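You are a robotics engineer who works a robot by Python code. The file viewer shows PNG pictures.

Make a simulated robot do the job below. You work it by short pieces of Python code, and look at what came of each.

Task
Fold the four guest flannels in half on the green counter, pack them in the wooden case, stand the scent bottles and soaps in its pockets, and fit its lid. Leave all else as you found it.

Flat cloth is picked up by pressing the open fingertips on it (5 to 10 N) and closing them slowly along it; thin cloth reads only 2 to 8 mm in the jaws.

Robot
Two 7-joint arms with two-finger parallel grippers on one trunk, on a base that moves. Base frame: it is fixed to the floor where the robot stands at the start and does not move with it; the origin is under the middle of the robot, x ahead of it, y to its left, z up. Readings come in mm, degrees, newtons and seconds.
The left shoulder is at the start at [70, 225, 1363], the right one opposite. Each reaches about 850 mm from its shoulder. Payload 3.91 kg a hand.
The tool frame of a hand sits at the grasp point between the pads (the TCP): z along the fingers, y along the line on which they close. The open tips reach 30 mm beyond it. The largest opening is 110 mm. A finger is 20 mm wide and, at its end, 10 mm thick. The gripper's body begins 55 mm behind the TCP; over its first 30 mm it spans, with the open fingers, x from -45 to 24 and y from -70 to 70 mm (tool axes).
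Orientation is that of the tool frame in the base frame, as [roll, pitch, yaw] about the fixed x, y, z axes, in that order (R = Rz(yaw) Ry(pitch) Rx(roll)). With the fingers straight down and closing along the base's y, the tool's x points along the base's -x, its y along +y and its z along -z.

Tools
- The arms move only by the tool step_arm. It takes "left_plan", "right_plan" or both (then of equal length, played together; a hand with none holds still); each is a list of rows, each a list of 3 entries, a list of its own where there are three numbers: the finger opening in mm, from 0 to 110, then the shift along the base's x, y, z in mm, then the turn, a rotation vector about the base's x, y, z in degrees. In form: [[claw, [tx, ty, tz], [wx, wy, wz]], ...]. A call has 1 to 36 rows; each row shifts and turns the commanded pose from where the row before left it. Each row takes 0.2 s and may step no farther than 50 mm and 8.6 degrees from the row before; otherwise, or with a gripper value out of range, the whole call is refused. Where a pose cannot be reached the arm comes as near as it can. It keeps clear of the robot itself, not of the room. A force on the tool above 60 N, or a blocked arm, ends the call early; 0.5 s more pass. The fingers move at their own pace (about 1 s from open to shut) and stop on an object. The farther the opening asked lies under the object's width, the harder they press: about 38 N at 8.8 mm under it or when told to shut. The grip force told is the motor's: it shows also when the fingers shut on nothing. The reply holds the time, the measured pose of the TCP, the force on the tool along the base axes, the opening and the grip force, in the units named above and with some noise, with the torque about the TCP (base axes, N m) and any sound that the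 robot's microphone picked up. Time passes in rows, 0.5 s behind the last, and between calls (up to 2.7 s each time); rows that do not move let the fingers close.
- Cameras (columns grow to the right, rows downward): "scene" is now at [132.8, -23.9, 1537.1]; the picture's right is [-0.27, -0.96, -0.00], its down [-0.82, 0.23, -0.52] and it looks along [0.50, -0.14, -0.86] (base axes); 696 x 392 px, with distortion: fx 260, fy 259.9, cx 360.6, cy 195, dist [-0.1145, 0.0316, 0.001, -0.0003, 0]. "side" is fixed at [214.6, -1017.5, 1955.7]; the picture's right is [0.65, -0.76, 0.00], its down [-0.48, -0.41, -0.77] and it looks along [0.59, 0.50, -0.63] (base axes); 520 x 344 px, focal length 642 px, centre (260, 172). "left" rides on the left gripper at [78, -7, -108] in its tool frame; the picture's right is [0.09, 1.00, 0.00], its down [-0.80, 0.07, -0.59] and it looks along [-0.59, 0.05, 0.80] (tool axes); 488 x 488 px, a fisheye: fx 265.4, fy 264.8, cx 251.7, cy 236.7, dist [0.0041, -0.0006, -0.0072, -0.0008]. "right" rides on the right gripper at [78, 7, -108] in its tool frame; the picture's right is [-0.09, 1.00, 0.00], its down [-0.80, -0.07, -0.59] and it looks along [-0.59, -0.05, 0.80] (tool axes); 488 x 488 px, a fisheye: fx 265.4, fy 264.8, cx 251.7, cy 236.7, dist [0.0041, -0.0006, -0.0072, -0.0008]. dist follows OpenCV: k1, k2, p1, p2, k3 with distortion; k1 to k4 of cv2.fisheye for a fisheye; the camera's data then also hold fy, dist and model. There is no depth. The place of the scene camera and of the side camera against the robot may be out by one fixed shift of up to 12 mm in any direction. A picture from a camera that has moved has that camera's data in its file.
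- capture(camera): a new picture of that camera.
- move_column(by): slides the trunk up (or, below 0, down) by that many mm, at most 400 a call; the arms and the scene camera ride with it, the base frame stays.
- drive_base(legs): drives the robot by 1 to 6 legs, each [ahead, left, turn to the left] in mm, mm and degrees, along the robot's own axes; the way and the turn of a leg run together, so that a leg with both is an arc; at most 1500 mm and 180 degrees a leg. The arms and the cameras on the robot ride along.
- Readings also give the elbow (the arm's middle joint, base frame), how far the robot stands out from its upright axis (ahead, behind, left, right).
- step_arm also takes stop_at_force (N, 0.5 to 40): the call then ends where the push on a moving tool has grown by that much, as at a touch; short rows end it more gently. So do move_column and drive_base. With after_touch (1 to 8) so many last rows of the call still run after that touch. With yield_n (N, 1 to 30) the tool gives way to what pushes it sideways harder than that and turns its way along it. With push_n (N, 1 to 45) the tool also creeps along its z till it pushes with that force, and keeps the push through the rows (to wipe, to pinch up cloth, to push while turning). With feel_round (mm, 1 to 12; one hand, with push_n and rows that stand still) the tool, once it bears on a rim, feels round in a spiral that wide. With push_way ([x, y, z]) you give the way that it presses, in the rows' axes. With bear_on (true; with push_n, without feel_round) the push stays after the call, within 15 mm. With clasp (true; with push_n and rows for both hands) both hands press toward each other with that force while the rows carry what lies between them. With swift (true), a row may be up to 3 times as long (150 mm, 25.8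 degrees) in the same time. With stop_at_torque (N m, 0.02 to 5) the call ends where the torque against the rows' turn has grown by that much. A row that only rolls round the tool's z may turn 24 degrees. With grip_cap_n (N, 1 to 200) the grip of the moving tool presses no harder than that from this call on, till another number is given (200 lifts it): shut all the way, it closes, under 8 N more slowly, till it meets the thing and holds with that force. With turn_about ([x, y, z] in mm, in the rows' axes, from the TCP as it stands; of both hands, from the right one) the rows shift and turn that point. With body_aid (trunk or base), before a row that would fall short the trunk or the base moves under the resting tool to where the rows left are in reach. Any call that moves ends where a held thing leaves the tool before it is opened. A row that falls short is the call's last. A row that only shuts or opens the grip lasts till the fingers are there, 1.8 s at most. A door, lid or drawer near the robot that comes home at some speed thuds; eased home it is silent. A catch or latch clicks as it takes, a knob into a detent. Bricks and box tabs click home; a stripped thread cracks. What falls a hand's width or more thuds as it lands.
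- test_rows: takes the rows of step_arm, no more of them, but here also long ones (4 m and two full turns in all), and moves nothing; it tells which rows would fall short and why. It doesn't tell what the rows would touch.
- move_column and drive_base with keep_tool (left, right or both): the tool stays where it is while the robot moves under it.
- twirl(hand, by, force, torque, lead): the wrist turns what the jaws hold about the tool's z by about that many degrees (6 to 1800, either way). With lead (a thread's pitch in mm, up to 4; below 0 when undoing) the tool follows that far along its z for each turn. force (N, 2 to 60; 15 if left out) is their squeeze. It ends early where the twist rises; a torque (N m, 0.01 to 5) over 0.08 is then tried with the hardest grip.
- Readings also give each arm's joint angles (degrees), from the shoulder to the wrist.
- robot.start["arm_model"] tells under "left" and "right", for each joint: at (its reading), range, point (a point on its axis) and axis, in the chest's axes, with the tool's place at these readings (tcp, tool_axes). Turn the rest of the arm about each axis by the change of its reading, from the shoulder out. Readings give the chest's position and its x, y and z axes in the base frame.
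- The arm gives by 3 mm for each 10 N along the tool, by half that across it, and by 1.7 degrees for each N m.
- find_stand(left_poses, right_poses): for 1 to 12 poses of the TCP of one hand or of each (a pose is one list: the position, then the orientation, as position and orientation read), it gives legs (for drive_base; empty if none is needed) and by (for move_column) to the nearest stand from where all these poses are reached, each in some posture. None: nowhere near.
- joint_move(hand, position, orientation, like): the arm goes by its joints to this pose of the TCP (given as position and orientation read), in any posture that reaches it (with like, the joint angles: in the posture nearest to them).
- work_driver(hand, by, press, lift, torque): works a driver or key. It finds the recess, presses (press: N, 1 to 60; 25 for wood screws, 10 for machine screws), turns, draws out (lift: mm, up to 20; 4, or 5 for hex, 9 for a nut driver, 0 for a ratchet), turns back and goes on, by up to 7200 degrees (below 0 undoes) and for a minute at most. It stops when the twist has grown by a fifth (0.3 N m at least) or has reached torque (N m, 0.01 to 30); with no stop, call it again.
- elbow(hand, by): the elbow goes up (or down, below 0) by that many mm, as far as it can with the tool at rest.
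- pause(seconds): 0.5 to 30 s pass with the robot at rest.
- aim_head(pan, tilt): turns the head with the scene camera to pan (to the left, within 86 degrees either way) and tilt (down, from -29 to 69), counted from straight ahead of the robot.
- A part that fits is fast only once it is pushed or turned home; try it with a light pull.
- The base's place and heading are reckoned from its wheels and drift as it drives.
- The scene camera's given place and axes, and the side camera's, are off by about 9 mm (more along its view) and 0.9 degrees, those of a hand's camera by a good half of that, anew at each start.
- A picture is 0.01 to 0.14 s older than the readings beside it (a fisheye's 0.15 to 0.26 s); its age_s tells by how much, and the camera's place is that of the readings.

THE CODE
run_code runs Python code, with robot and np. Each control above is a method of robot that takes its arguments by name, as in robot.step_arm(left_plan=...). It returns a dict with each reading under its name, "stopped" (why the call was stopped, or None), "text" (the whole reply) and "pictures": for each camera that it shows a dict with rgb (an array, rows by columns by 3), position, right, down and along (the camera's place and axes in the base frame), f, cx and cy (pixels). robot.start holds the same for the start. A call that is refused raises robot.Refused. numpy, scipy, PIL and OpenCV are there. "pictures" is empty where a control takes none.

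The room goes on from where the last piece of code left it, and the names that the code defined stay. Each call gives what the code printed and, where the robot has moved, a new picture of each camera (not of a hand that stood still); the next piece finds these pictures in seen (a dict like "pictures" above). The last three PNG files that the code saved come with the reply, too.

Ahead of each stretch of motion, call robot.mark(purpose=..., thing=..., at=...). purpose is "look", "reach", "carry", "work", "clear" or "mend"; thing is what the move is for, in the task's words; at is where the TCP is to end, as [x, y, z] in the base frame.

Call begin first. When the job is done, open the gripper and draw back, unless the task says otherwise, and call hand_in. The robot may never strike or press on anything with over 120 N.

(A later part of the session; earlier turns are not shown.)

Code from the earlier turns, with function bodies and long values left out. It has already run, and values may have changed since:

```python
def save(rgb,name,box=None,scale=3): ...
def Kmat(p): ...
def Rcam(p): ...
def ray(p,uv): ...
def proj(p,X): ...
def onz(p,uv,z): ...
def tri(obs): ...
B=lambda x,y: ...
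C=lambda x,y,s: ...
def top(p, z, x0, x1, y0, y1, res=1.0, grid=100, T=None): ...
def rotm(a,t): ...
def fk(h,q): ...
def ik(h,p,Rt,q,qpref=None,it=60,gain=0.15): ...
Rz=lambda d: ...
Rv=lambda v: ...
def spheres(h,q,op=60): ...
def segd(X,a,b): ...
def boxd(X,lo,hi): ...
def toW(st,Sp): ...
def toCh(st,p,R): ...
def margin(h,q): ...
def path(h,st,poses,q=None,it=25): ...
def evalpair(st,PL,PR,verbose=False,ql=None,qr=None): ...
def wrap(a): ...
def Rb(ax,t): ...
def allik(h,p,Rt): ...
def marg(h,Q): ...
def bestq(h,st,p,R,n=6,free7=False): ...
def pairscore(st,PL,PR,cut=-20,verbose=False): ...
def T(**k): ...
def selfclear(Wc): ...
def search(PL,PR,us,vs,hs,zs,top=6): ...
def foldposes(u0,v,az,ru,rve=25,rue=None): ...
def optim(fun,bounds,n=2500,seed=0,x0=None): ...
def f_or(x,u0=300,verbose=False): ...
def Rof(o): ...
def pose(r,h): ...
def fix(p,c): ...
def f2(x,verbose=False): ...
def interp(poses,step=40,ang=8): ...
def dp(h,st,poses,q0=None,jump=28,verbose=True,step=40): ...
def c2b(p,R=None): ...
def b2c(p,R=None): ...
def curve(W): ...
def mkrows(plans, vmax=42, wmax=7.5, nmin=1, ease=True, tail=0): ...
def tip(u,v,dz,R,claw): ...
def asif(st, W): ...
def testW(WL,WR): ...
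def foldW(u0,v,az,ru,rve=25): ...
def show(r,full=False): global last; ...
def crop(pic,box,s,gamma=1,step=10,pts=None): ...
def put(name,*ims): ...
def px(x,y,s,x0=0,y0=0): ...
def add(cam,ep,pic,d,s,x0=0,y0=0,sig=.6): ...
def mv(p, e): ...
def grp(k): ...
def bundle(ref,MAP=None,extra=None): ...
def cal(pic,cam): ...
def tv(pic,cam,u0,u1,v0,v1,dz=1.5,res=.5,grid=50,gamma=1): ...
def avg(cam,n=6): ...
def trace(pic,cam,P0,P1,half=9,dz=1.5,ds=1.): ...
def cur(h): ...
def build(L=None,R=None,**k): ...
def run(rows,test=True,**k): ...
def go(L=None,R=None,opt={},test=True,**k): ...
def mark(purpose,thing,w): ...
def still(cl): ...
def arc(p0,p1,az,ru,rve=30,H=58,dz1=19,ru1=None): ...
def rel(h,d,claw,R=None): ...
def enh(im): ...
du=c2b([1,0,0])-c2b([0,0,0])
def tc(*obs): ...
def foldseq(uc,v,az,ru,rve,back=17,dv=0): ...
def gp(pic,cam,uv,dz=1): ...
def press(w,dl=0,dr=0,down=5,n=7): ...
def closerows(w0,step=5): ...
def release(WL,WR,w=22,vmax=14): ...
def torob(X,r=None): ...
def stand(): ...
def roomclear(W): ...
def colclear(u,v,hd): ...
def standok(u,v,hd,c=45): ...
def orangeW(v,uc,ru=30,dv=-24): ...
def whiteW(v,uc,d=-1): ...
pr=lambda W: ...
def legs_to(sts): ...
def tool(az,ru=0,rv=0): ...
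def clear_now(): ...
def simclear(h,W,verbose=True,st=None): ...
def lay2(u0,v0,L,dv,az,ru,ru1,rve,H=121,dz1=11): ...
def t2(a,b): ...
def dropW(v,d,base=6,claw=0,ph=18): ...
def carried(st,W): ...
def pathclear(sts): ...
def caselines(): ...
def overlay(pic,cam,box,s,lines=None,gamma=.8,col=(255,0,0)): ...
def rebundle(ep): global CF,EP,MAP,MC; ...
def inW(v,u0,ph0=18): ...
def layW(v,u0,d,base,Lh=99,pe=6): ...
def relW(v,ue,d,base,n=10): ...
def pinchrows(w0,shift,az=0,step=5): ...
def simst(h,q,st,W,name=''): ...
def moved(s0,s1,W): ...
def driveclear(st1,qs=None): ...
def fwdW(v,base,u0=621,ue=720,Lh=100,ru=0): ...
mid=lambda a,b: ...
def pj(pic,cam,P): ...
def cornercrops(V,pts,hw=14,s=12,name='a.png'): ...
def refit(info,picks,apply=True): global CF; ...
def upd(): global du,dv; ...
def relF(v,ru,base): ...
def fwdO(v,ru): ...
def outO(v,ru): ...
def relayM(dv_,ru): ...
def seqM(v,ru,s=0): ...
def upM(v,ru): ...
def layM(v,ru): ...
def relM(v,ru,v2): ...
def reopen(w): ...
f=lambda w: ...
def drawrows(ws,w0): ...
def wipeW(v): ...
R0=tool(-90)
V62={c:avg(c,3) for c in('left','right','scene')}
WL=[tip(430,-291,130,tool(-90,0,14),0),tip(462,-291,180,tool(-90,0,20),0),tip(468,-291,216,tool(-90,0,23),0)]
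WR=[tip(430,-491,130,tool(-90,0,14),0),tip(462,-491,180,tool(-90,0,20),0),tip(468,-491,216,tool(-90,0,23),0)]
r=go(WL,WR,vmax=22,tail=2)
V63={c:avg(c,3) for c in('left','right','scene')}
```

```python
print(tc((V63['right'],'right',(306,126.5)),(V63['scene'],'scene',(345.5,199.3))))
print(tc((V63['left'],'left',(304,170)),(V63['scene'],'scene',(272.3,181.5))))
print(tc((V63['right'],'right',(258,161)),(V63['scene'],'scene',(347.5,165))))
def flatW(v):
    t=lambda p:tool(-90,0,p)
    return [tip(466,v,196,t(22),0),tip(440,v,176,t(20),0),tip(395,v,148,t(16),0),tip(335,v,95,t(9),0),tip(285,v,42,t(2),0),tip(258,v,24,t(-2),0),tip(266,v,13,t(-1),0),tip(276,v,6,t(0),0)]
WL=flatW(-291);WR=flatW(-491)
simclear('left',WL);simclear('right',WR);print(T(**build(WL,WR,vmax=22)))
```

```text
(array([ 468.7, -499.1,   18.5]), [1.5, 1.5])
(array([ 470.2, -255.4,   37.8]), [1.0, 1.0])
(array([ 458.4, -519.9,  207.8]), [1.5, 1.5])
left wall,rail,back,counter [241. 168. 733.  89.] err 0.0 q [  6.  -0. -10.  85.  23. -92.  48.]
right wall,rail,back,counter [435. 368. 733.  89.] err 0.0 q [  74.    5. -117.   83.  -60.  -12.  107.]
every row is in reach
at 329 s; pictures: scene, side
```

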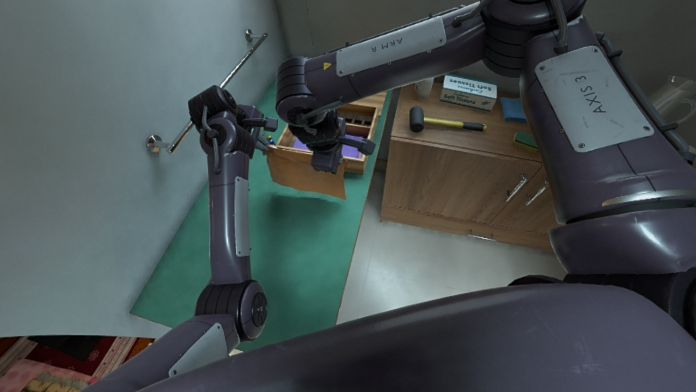

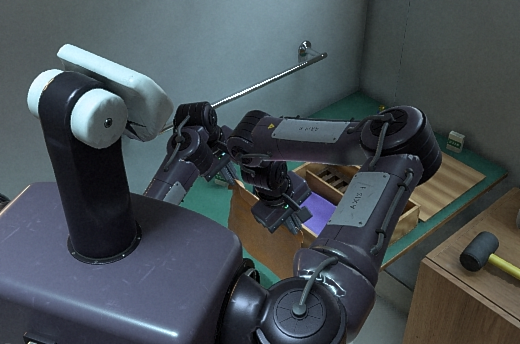

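```python
def flatW(v):
    t=lambda p:tool(-90,0,p)
    return [tip(464,v,202,t(22),0),tip(433,v,181,t(20),0),tip(393,v,158,t(17),0),tip(335,v,104,t(10),0),tip(282,v,48,t(3),0),tip(254,v,29,t(-1),0),tip(264,v,15,t(-1),0),tip(275,v,5,t(0),0)]
WL=flatW(-291);WR=flatW(-491)
mark('mend','orange flannel',WL[-1])
r=go(WL,WR,vmax=22,tail=1)
V64={c:avg(c,3) for c in('left','right','scene')}
put('c.png',tv(V64['left'],'left',200,490,-550,-230,dz=2,res=.4),tv(V64['right'],'right',200,490,-550,-230,dz=2,res=.4))
put('b.png',crop(V64['scene'],(230,170,380,280),7,.9))
```

```text
rows 18
t 332.6 stopped None base [432.1, -567.0, 21.1] chest z 1361.5
left tip(c) [ 276.7 -288.5  840.8] z-axis [0.0, 0.0, -1.0] az -90.2 F [0.9, 4.1, 13.4] w 2.6 g 38.0 q [6, 0, -10, 87, 22, -93, 49] elb [ -53. -432. 1065.]
right tip(c) [ 274.4 -490.5  836.3] z-axis [0.0, 0.01, -1.0] az -90.1 F [1.6, 1.1, 2.4] w 3.2 g 11.0 q [78, 4, -121, 86, -57, -11, 111] elb [ 377. -710. 1286.]
  > left joints allow a turn about the tool's z of: [310.0, -180.0]
  > right joints allow a turn about the tool's z of: [80.0, -300.0]
at 333 s; pictures: scene, right, left, side, c.png, b.png
```

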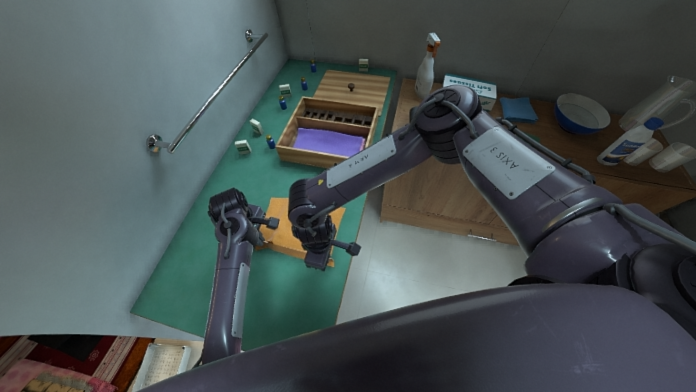

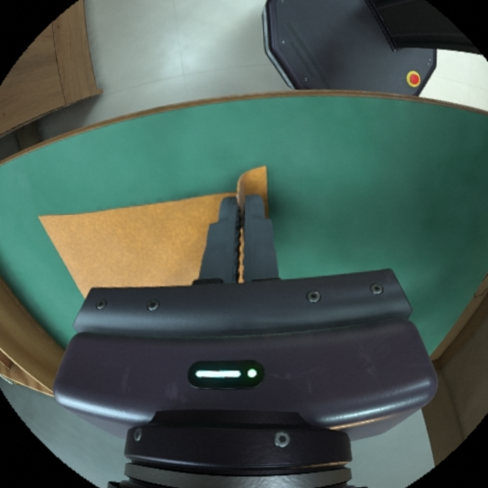

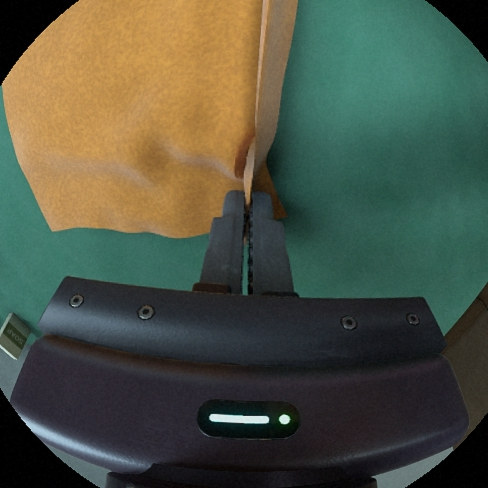

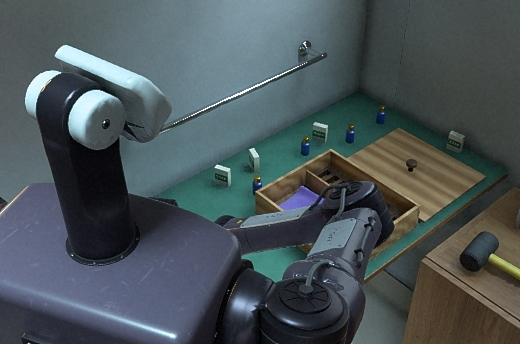

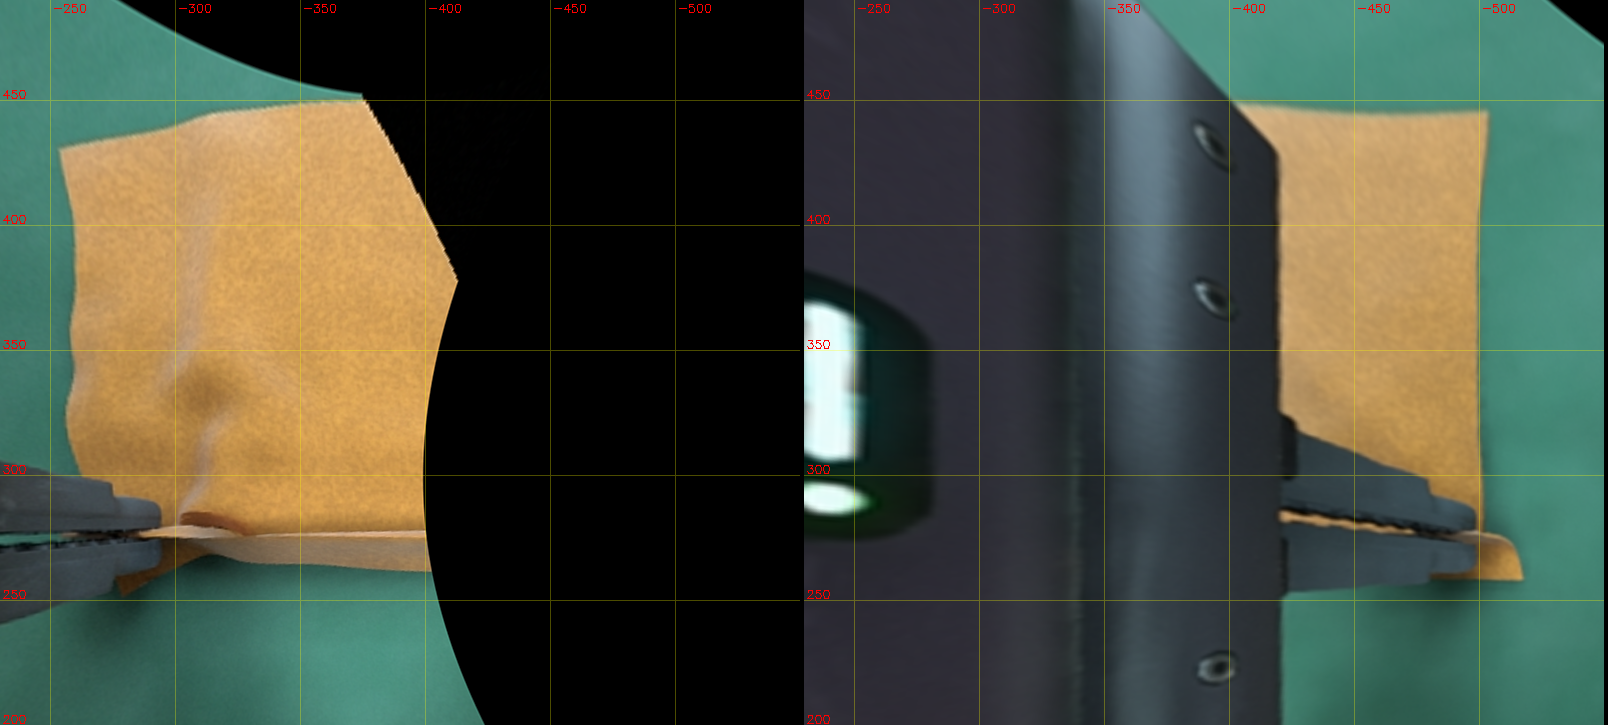

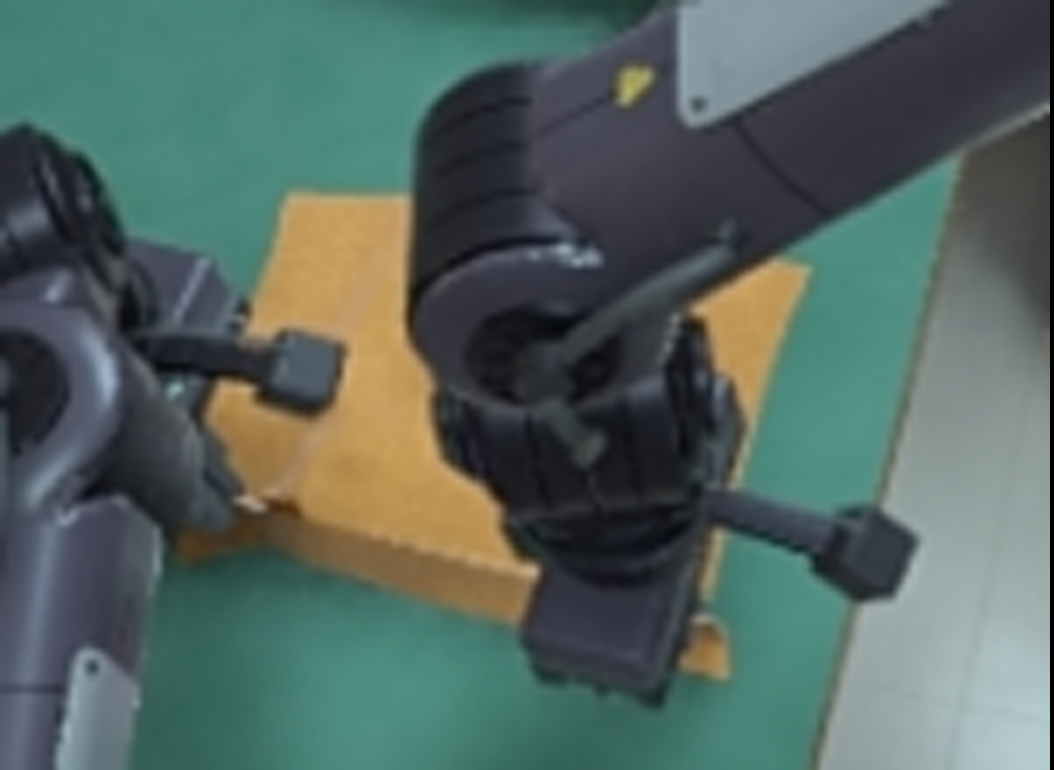

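```python
def spreadrows(ws,sh):
    out=[]
    for w in ws:out+=[[float(w),(du*sh/len(ws)*.6).round(3).tolist(),[0,0,0]],[float(w),(du*sh/len(ws)*.4).round(3).tolist(),[0,0,0]]]
    return out+still([float(ws[-1])])
pl=spreadrows([14,24,34,44,54,64,72,80],-14)
mark('mend','orange flannel',tip(261,-290,2,R0,80))
r=run(dict(left_plan=pl,right_plan=pl),test=False,push_n=6,push_way=[0,0,-1])
V65={c:avg(c,3) for c in('left','right','scene')}
put('c.png',tv(V65['left'],'left',190,490,-550,-230,dz=2,res=.4),tv(V65['right'],'right',190,490,-550,-230,dz=2,res=.4))
```

```text
t 336.2 stopped None base [432.1, -567.1, 21.1] chest z 1361.5
left tip(c) [ 263.7 -291.1  831.6] z-axis [0.0, -0.0, -1.0] az -90.3 F [4.0, 0.4, 6.9] w 79.4 g 0.1 q [3, 0, -9, 89, 22, -91, 48] elb [ -64. -440. 1063.]
right tip(c) [ 260.2 -491.   831.1] z-axis [0.01, 0.0, -1.0] az -89.7 F [-0.5, -0.1, 4.6] w 80.2 g 0.1 q [76, 2, -121, 86, -58, -13, 113] elb [ 373. -704. 1280.]
  > left joints allow a turn about the tool's z of: [310.0, -180.0]
  > right joints allow a turn about the tool's z of: [80.0, -300.0]
at 336 s; pictures: scene, right, left, side, c.png
```

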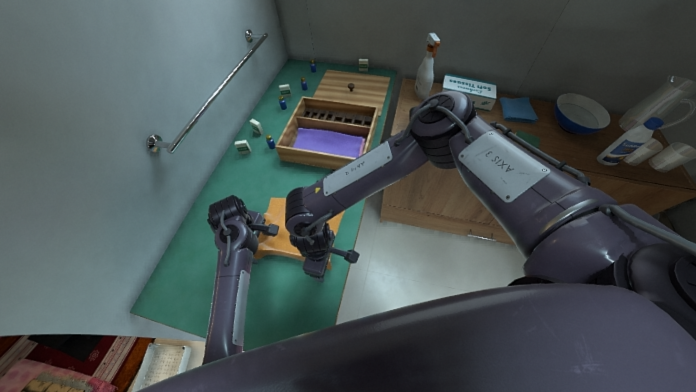

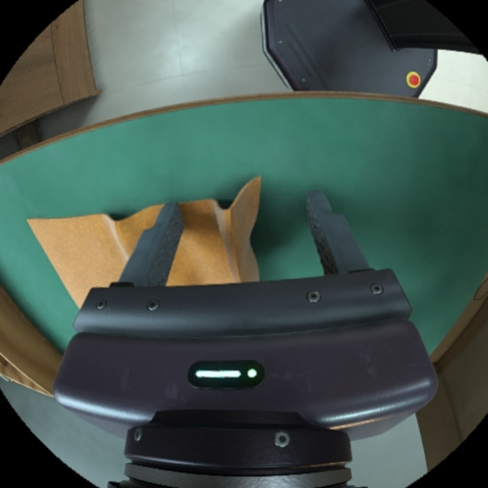

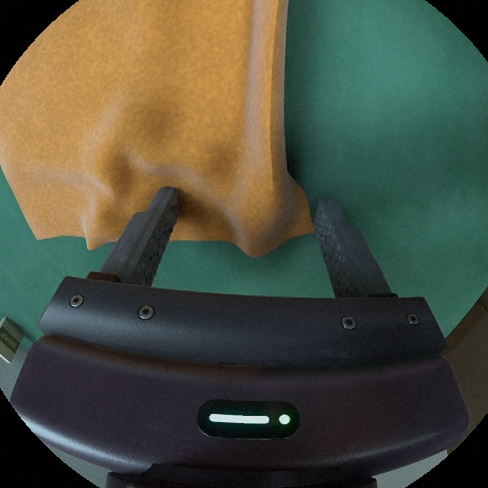

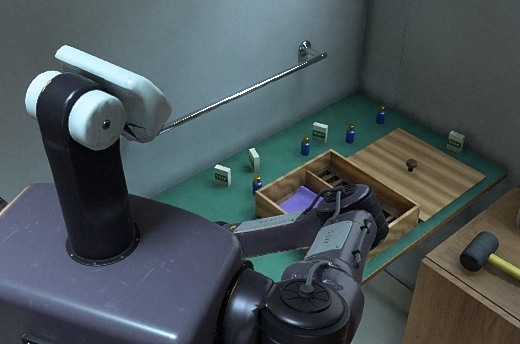

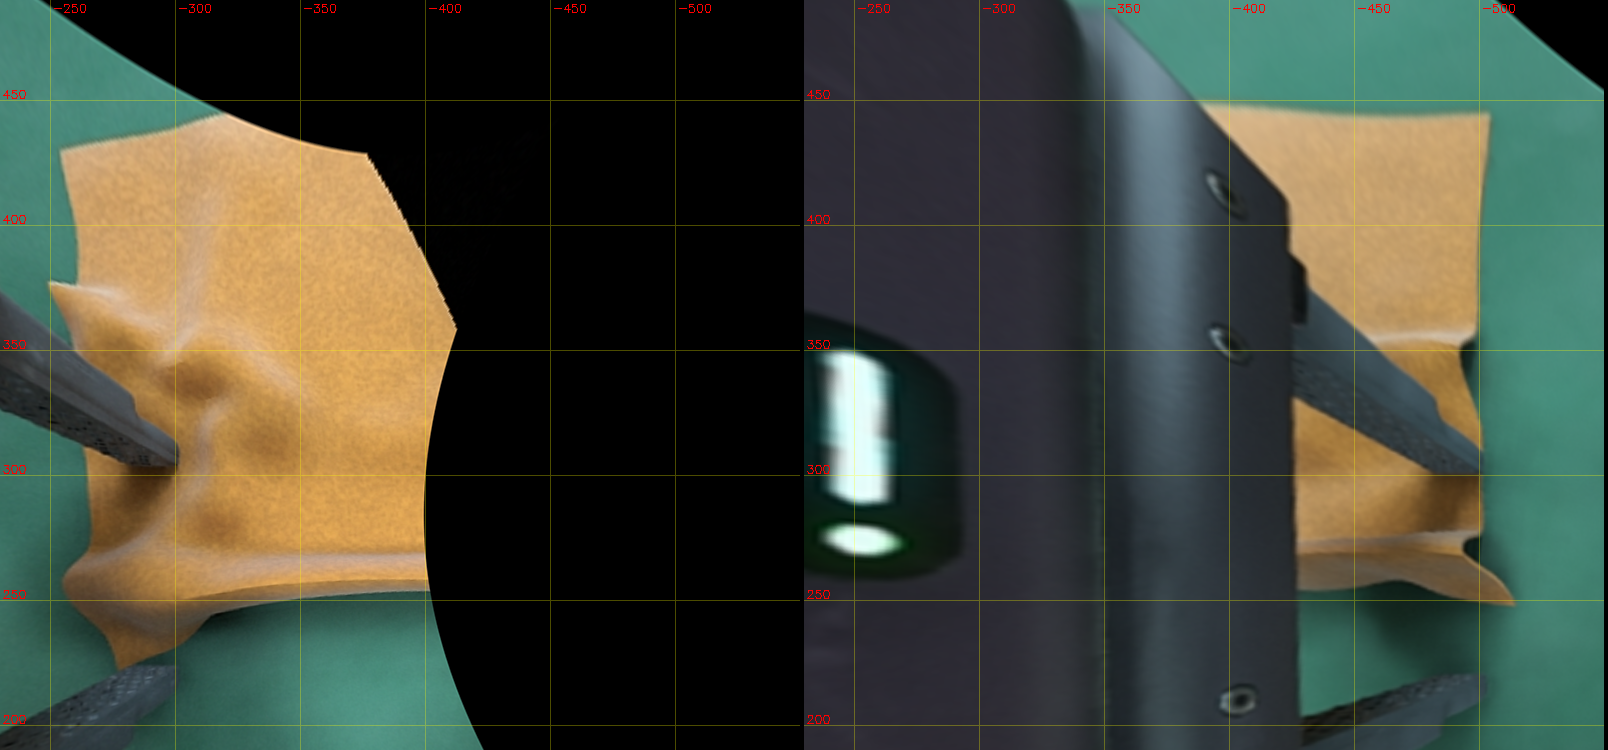

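```python
WL=[tip(266,-291,34,R0,76),tip(330,-295,48,tool(-90,0,2),50),tip(400,-297,32,tool(-90,0,2),36),tip(402,-297,6,R0,36)]
WR=[tip(263,-490,34,R0,76),tip(333,-482,48,tool(-90,0,2),50),tip(406,-476,32,tool(-90,0,2),36),tip(408,-476,6,R0,36)]
mark('mend','orange flannel',tip(457,-297,2,R0,36))
r=go(WL,WR,vmax=30)
if r:
    V66={c:avg(c,2) for c in('left','right','scene')}
    n=7;f=lambda d:[[36,[0,0,-2],[0,0,0]],[36,[0,0,-1.5],[0,0,0]]]+still([36,36])+[[36,(du*d/n).round(3).tolist(),[0,0,0]]]*n+still([36])
    r=run(dict(left_plan=f(56),right_plan=f(54)),test=False,push_n=4,push_way=[0,0,-1])
    V67={c:avg(c,3) for c in('left','right','scene')}
    put('b.png',tv(V66['scene'],'scene',190,520,-550,-230,dz=2,res=.4),tv(V67['scene'],'scene',190,520,-550,-230,dz=2,res=.4))
    put('c.png',tv(V67['left'],'left',190,520,-550,-230,dz=2,res=.4),tv(V67['right'],'right',190,520,-550,-230,dz=2,res=.4))
```

```text
rows 8
t 338.4 stopped None base [432.1, -567.0, 21.1] chest z 1360.5
left tip(c) [ 400.  -297.1  833.2] z-axis [0.0, -0.0, -1.0] az -89.9 F [-0.3, 1.8, 0.6] w 35.4 g 0.1 q [28, -8, -10, 56, 21, -84, 54] elb [  64. -419. 1109.]
right tip(c) [ 409.  -476.2  833.5] z-axis [-0.01, -0.0, -1.0] az -90.0 F [0.6, -1.1, -0.9] w 34.9 g 0.1 q [79, 5, -123, 64, -55, 4, 92] elb [ 381. -713. 1292.]
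  > left joints allow a turn about the tool's z of: [360.0, -40.0]
  > right joints allow a turn about the tool's z of: [220.0, -280.0]
t 341.1 stopped None base [432.1, -567.0, 21.1] chest z 1360.5
left tip(c) [ 456.  -296.5  832.1] z-axis [0.0, -0.0, -1.0] az -89.8 F [-0.3, 2.4, 1.3] w 35.3 g 0.0 q [46, -12, -6, 28, 16, -74, 59] elb [ 131. -404. 1170.]
right tip(c) [ 460.7 -475.7  832. ] z-axis [-0.01, -0.0, -1.0] az -89.9 F [-4.4, -1.7, 7.4] w 34.4 g 0.0 q [78, 2, -124, 50, -55, 11, 84] elb [ 373. -703. 1285.]
  > left joints allow a turn about the tool's z of: [280.0, -130.0]
  > right joints allow a turn about the tool's z of: [220.0, -270.0]
at 341 s; pictures: scene, right, left, side, b.png, c.png
```

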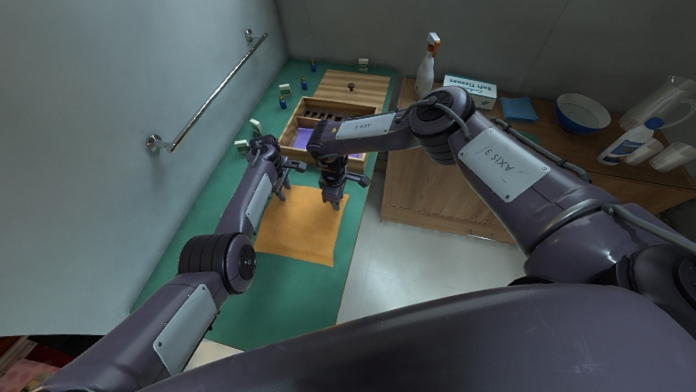

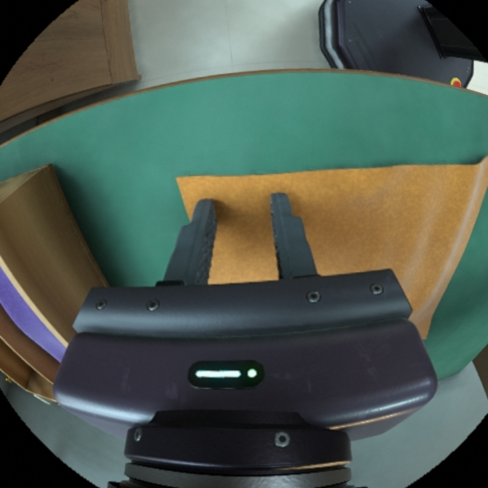

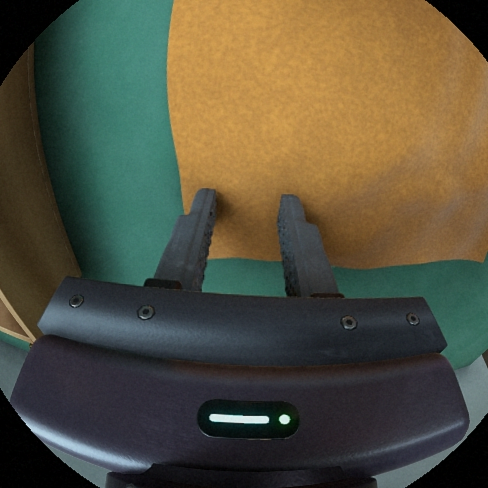

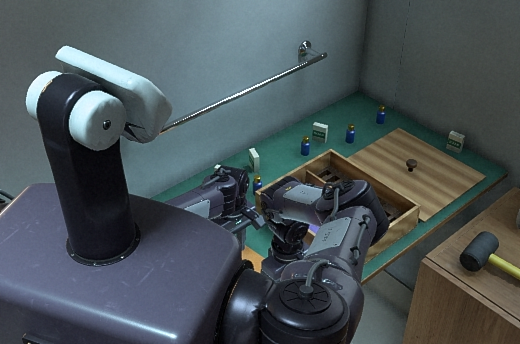

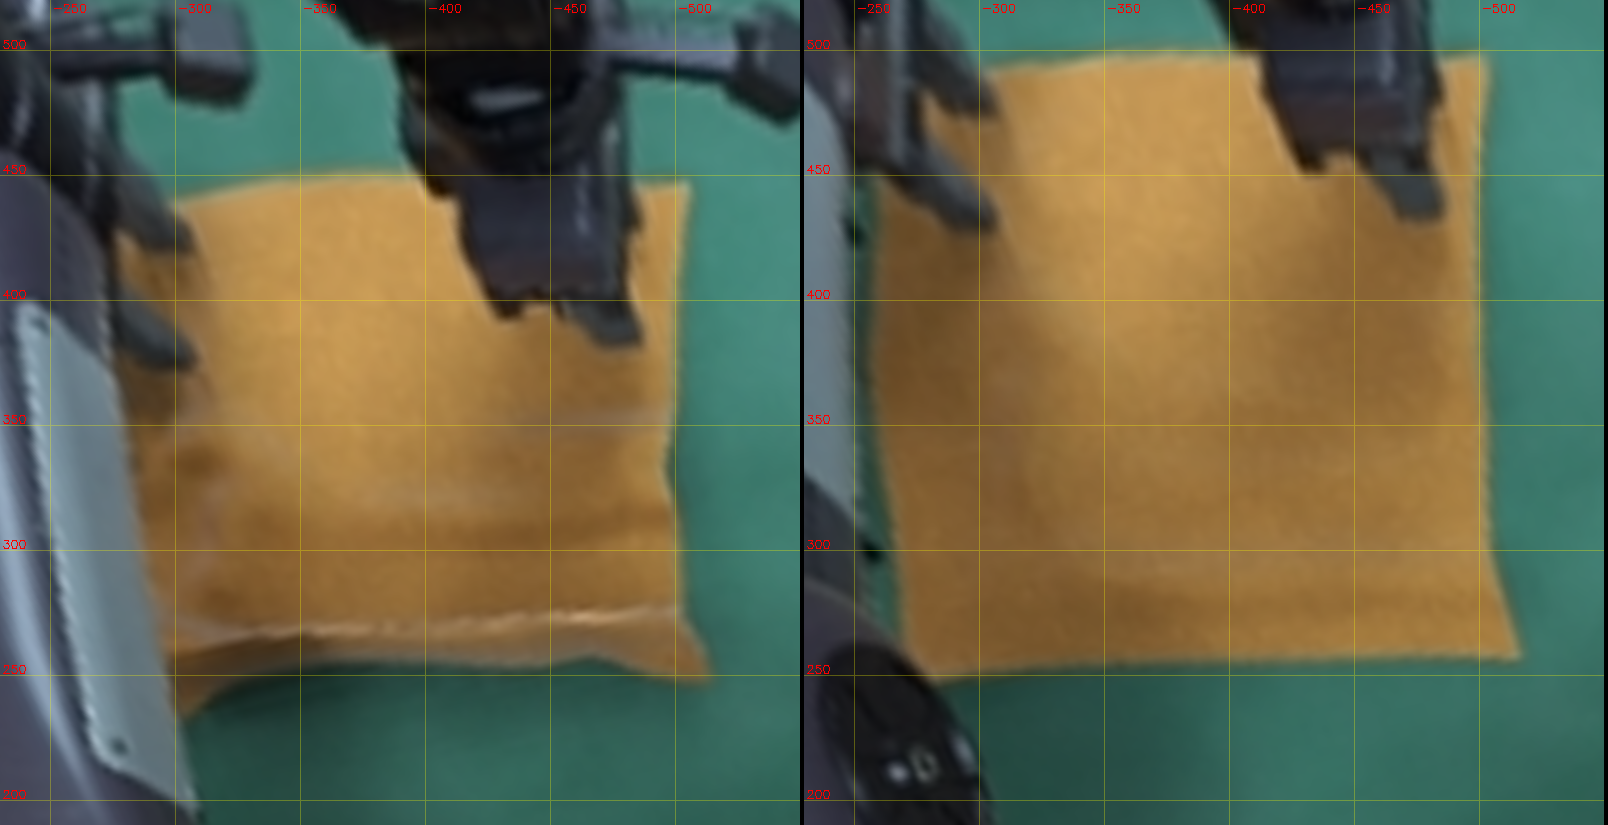

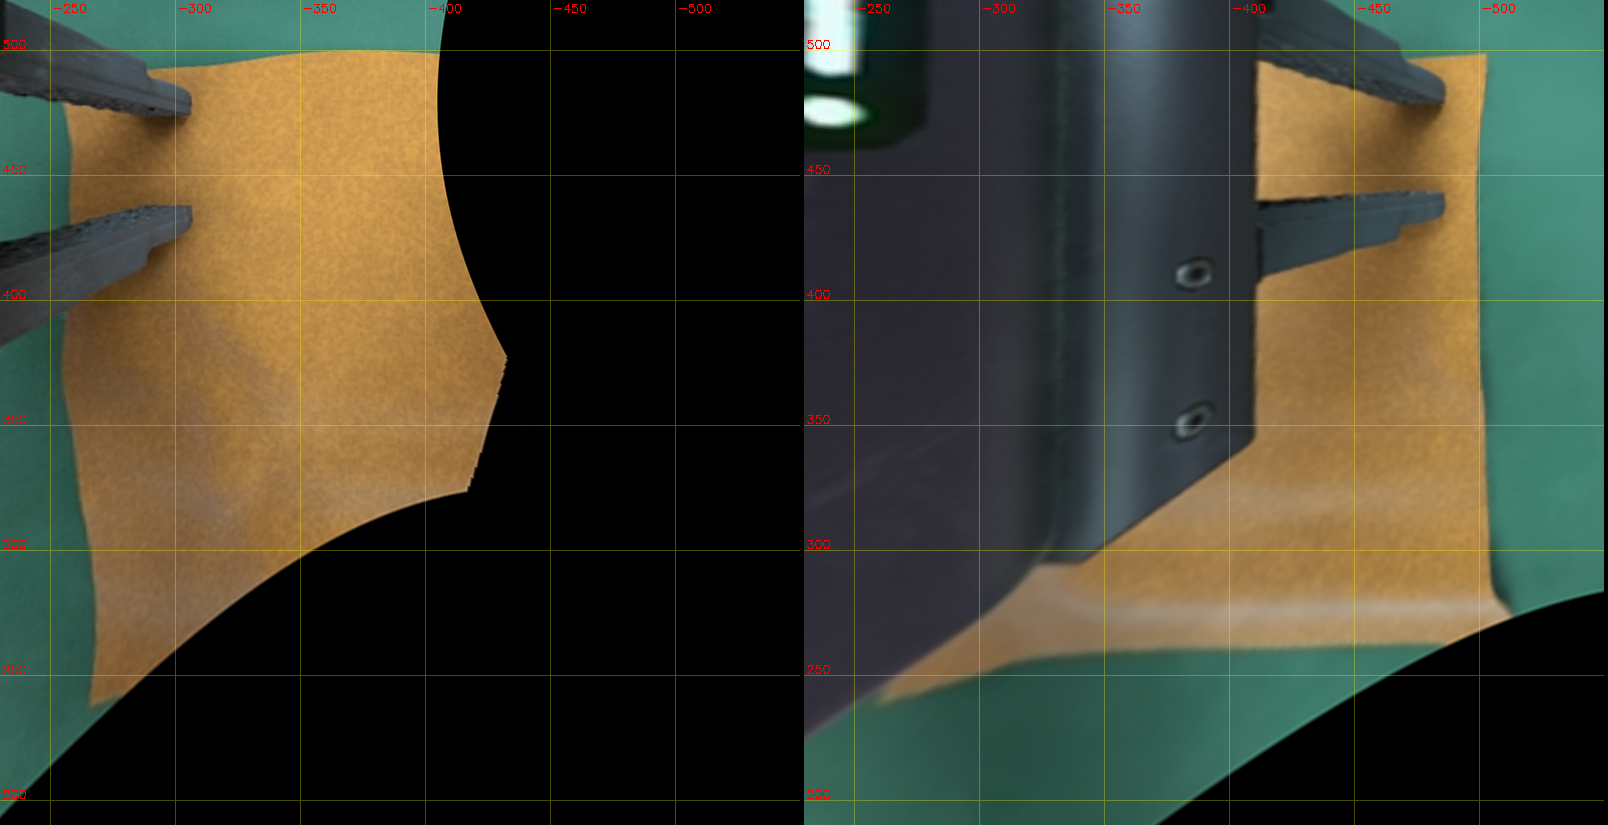

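```python
WL=[tip(453,-296,20,tool(-90,0,2),40),tip(410,-292,30,tool(-90,0,1),46),tip(370,-288,18,R0,46),tip(369,-288,5,R0,46)]
WR=[tip(458,-475,20,tool(-90,0,2),40),tip(415,-472,30,tool(-90,0,1),46),tip(375,-470,18,R0,46),tip(374,-470,5,R0,46)]
mark('work','orange flannel',tip(369,-288,2,R0,0))
r=go(WL,WR,vmax=26)
if r:
    r=press(46,0,0,down=3,n=7)
    V68={c:avg(c,2) for c in('left','right','scene')}
    pl=closerows(46,5);pl=[a for a in pl if a[0]!=6]+still([0])
    r=run(dict(left_plan=pl,right_plan=pl),test=False,push_n=7,push_way=[0,0,-1])
    V69={c:avg(c,3) for c in('left','right','scene')}
    put('c.png',tv(V69['left'],'left',230,520,-550,-230,dz=2,res=.4),tv(V69['right'],'right',230,520,-550,-230,dz=2,res=.4))
```

```text
rows 6
t 343.5 stopped None base [432.1, -567.1, 21.1] chest z 1361.1
left tip(c) [ 367.9 -288.5  834.8] z-axis [-0.0, 0.0, -1.0] az -90.1 F [0.4, 1.8, 0.4] w 45.4 g 0.0 q [22, -6, -11, 65, 23, -87, 50] elb [  34. -420. 1093.]
right tip(c) [ 376.3 -471.   833.6] z-axis [0.01, -0.0, -1.0] az -90.4 F [1.1, -1.3, -0.3] w 45.8 g 0.0 q [78, 4, -121, 69, -56, -1, 97] elb [ 379. -711. 1288.]
  > left joints allow a turn about the tool's z of: [360.0, -50.0]
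  > right joints allow a turn about the tool's z of: [220.0, -280.0]
t 344.9 stopped None base [432.1, -567.0, 21.1] chest z 1361.1
left tip(c) [ 367.8 -288.3  831.6] z-axis [-0.0, 0.0, -1.0] az -90.1 F [-1.5, 2.4, 7.2] w 45.4 g 0.0 q [23, -6, -10, 63, 23, -86, 50] elb [  36. -420. 1094.]
right tip(c) [ 376.4 -470.7  831.6] z-axis [0.0, -0.0, -1.0] az -90.5 F [0.3, -1.0, 6.3] w 45.7 g 0.0 q [77, 4, -121, 67, -56, 0, 96] elb [ 377. -710. 1286.]
  > left joints allow a turn about the tool's z of: [360.0, -50.0]
  > right joints allow a turn about the tool's z of: [220.0, -280.0]
t 353.3 stopped None base [432.1, -567.0, 21.1] chest z 1361.2
left tip(c) [ 368.3 -288.4  831.7] z-axis [0.0, 0.0, -1.0] az -90.1 F [-1.0, 2.6, 7.3] w 8.6 g 4.4 q [23, -6, -11, 64, 23, -86, 50] elb [  36. -420. 1094.]
right tip(c) [ 376.7 -470.4  831.6] z-axis [0.0, 0.0, -1.0] az -90.3 F [0.5, -0.1, 6.1] w 2.2 g 31.0 q [77, 4, -120, 67, -56, -1, 96] elb [ 379. -711. 1285.]
  > left joints allow a turn about the tool's z of: [360.0, -40.0]
  > right joints allow a turn about the tool's z of: [220.0, -280.0]
at 353 s; pictures: scene, right, left, side, c.png
```

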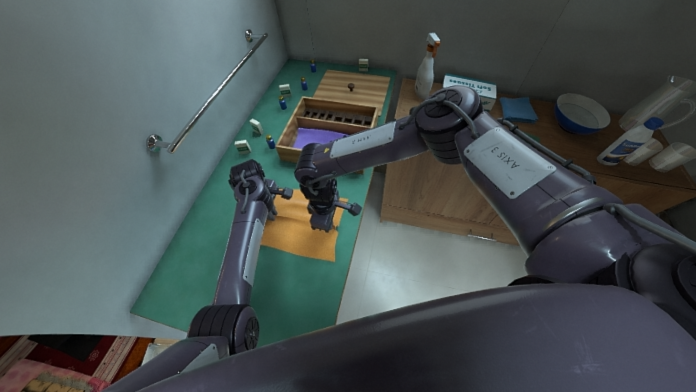

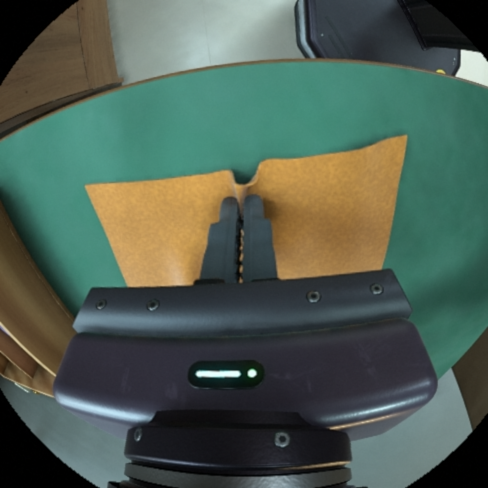

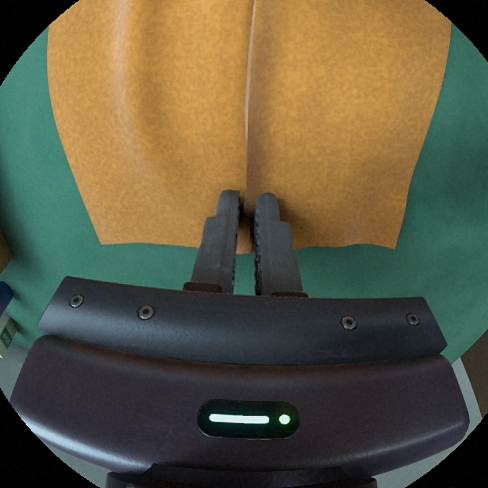

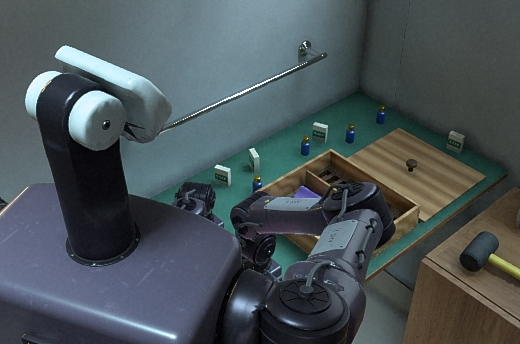

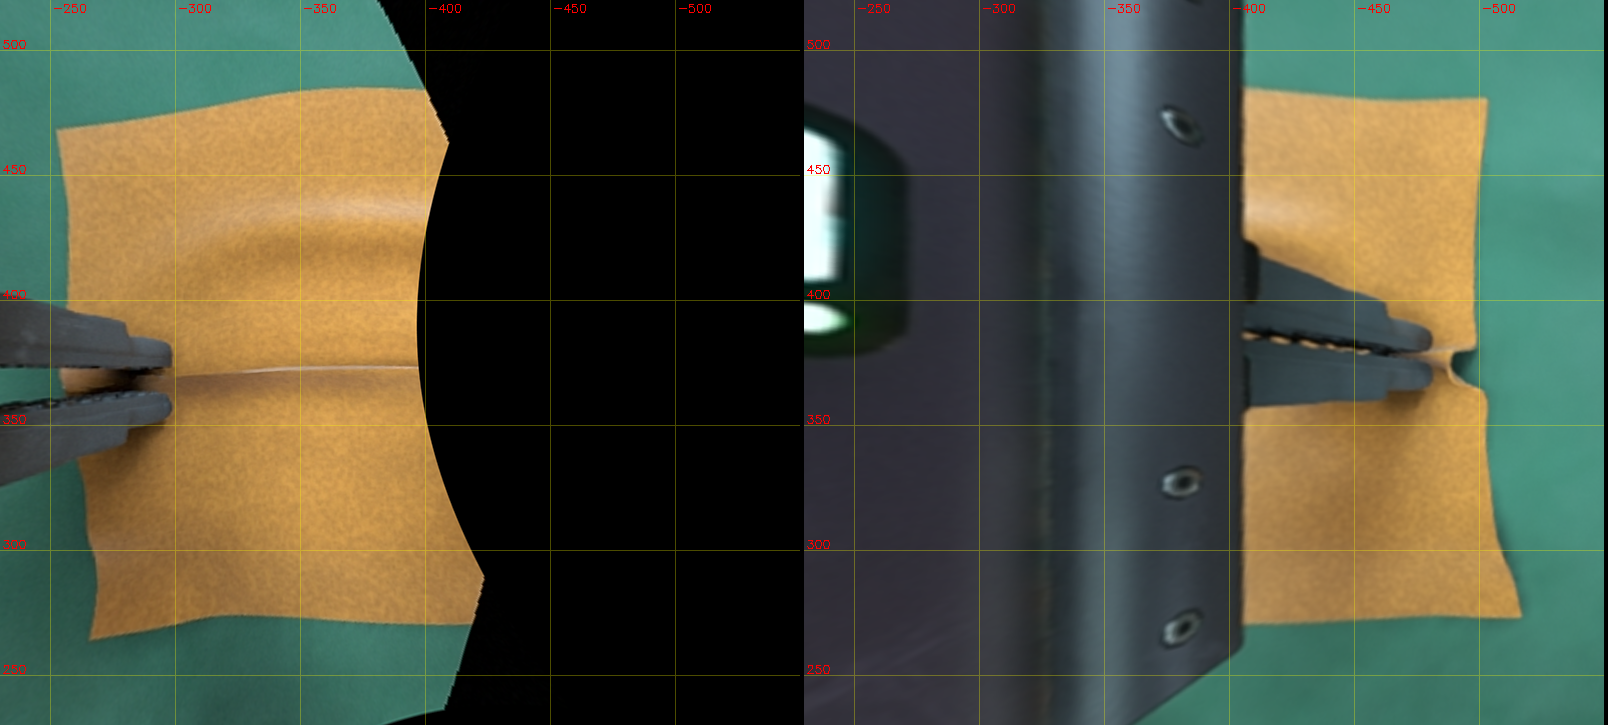

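```python
r=run(dict(left_plan=still([4,0,0])),test=False)
if r['left_gripper_width']<4:
    WL=[tip(368,-288.4,20,R0,0),tip(364,-288.4,75,tool(-90,0,6),0),tip(340,-288.4,128,tool(-90,0,14),0)]
    WR=[tip(376,-470.4,20,R0,0),tip(370,-470.4,75,tool(-90,0,6),0),tip(341,-470.4,128,tool(-90,0,14),0)]
    mark('work','orange flannel',tip(442,-288,12,R0,0))
    r=go(WL,WR,vmax=22,tail=2)
    _=avg('left',3)
    V70={c:avg(c,3) for c in('left','right','scene')}
    put('a.png',crop(V70['left'],(130,0,400,250),3,.9),crop(V70['right'],(130,40,400,290),3,.9))
```

```text
t 355.2 stopped None base [432.1, -567.0, 21.1] chest z 1361.1
left tip(c) [ 368.8 -288.6  832.5] z-axis [-0.0, 0.0, -1.0] az -90.3 F [1.1, 2.0, 1.1] w 2.4 g 38.2 q [23, -6, -11, 64, 23, -87, 50] elb [  36. -420. 1094.]
right tip(c) [ 376.7 -470.3  831.6] z-axis [0.0, 0.0, -1.0] az -90.3 F [0.0, -0.2, 6.5] w 2.2 g 31.1 q [77, 4, -120, 68, -56, -1, 96] elb [ 379. -712. 1285.]
  > left joints allow a turn about the tool's z of: [360.0, -50.0]
rows 10
t 357.8 stopped None base [432.1, -567.0, 21.1] chest z 1357.5
left tip(c) [ 338.4 -287.9  953.8] z-axis [0.24, 0.0, -0.97] az -90.0 F [0.9, 2.1, -1.5] w 2.4 g 38.2 q [10, -3, -9, 100, 26, -98, 46] elb [ -25. -435. 1066.]
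right tip(c) [ 340.6 -470.9  954.6] z-axis [0.25, -0.0, -0.97] az -90.2 F [-0.3, 0.3, 0.1] w 2.2 g 31.0 q [92, 4, -114, 94, -73, -13, 120] elb [ 386. -704. 1358.]
  > left joints allow a turn about the tool's z of: [40.0, -160.0]
  > right joints allow a turn about the tool's z of: [60.0, -210.0]
at 359 s; pictures: scene, right, left, side, a.png
```

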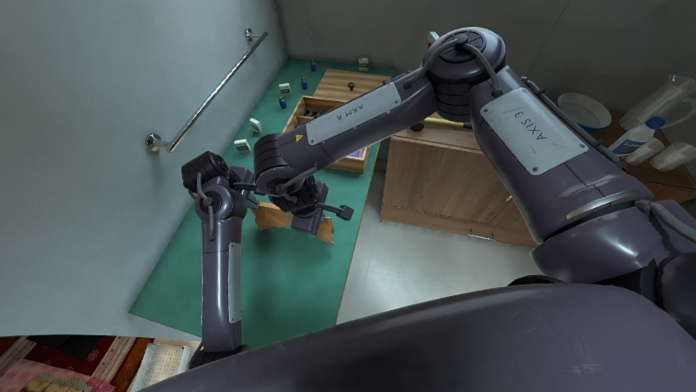

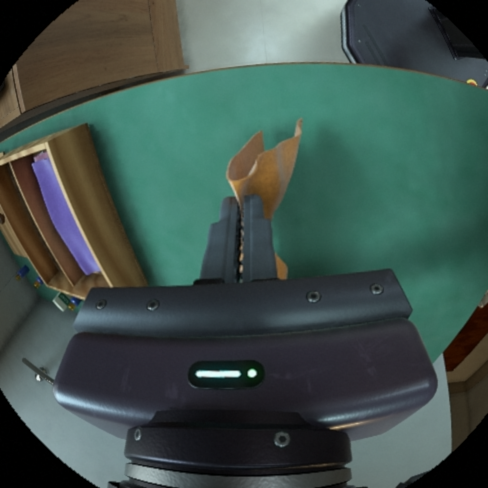

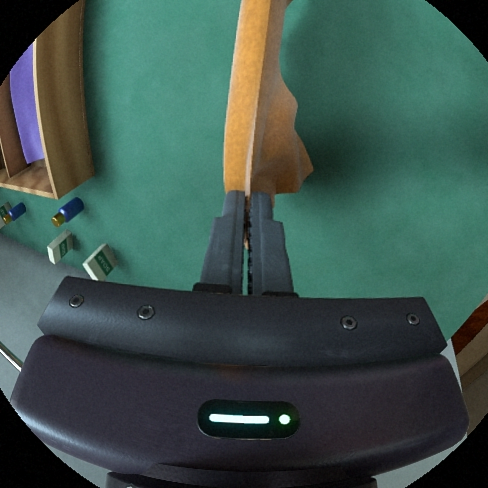

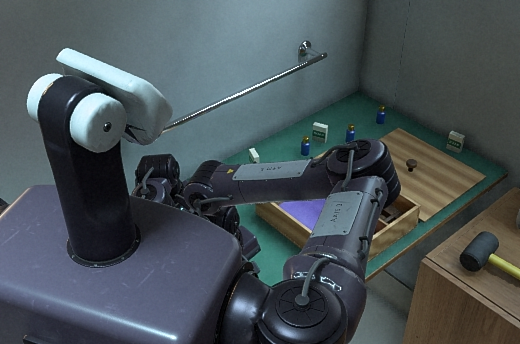

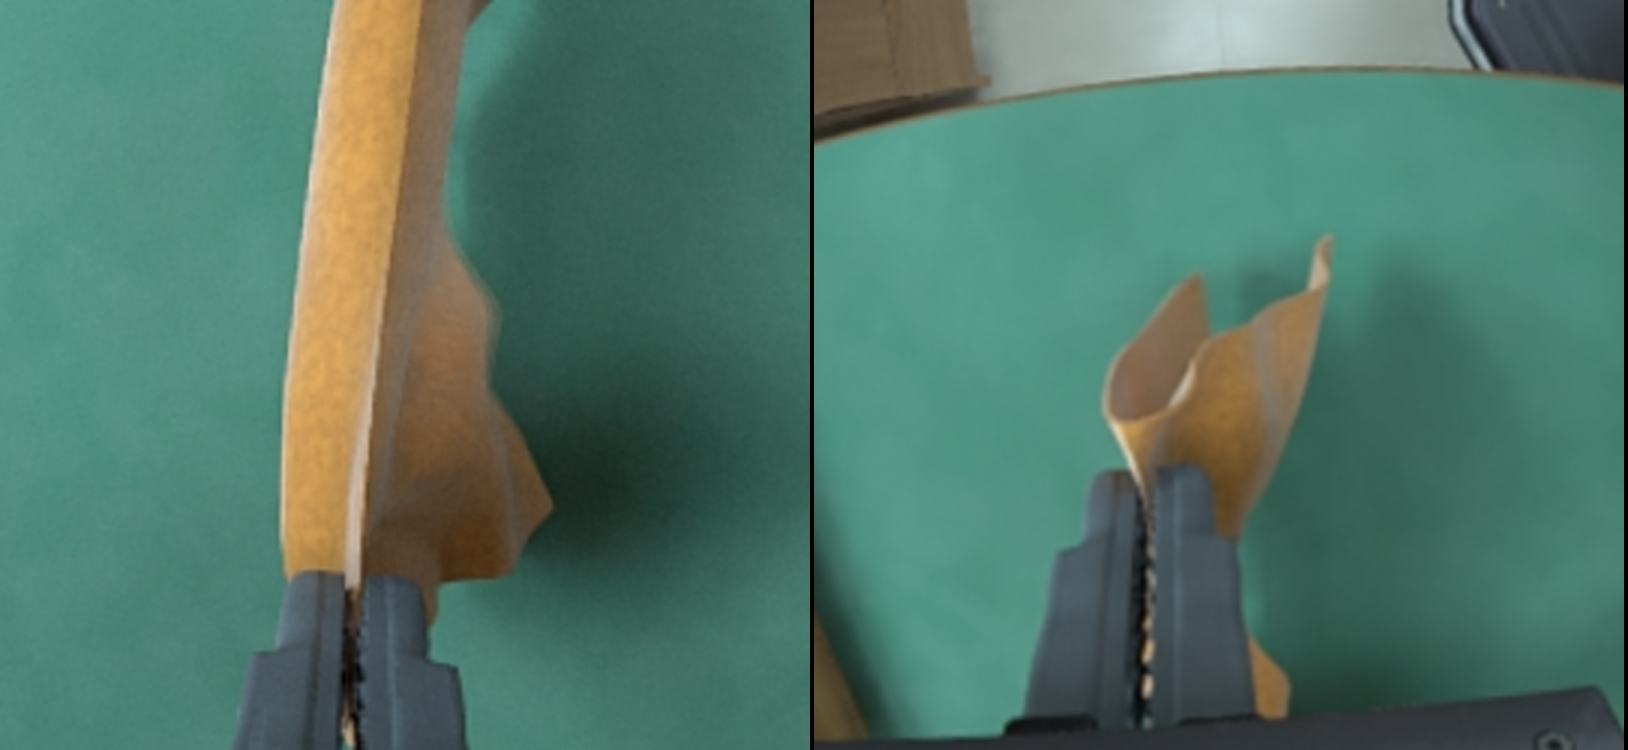

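```python
def foldW(v):
    t=lambda p:tool(-90,0,p)
    return [tip(338,v,108,t(12),0),tip(362,v,92,t(8),0),tip(398,v,56,t(3),0),tip(432,v,20,t(-2),0),tip(446,v,12,t(-2),0)]
WL=foldW(-288);WR=foldW(-470)
r=go(WL,WR,vmax=17,tail=1)
V71={c:avg(c,2) for c in('left','right')}
def relW2(v):
    t=lambda p:tool(-90,0,p)
    return [tip(449,v,13,t(-1),17),tip(458,v,17,t(2),20),tip(460,v,40,t(3),26),tip(455,v,48,t(2),30)]
mark('clear','orange flannel',relW2(-288)[-1])
r=release(relW2(-288),relW2(-470),w=17,vmax=16)
V72={c:avg(c,3) for c in('left','right','scene')}
put('b.png',tv(V71['left'],'left',300,490,-550,-230,dz=2,res=.4),tv(V71['right'],'right',300,490,-550,-230,dz=2,res=.4))
put('c.png',tv(V72['left'],'left',300,490,-550,-230,dz=2,res=.4),tv(V72['right'],'right',300,490,-550,-230,dz=2,res=.4))
```

```text
rows 13
t 362.6 stopped None base [432.1, -567.1, 21.1] chest z 1360.9
left tip(c) [ 447.3 -288.2  842.1] z-axis [-0.03, -0.0, -1.0] az -90.2 F [0.6, 1.2, 2.1] w 2.4 g 38.6 q [44, -11, -7, 32, 19, -78, 56] elb [ 125. -403. 1164.]
right tip(c) [ 445.4 -470.5  843.6] z-axis [-0.03, 0.0, -1.0] az -89.9 F [-1.1, -0.6, 2.6] w 2.2 g 30.5 q [78, 4, -120, 54, -57, 9, 85] elb [ 378. -709. 1290.]
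  > left joints allow a turn about the tool's z of: [280.0, -140.0]
  > right joints allow a turn about the tool's z of: [210.0, -270.0]
t 369.1 stopped None base [432.1, -567.0, 21.1] chest z 1360.9
left tip(c) [ 454.1 -288.2  877.8] z-axis [0.04, -0.0, -1.0] az -89.8 F [1.2, 2.4, -0.2] w 30.4 g 0.0 q [39, -11, -8, 46, 22, -84, 53] elb [ 108. -409. 1145.]
right tip(c) [ 455.1 -469.7  876.7] z-axis [0.03, -0.0, -1.0] az -90.1 F [0.9, -1.4, -0.7] w 30.2 g 0.2 q [82, 6, -119, 61, -60, 5, 88] elb [ 387. -717. 1312.]
  > left joints allow a turn about the tool's z of: [310.0, -50.0]
  > right joints allow a turn about the tool's z of: [240.0, -280.0]
at 369 s; pictures: scene, right, left, side, b.png, c.png
```

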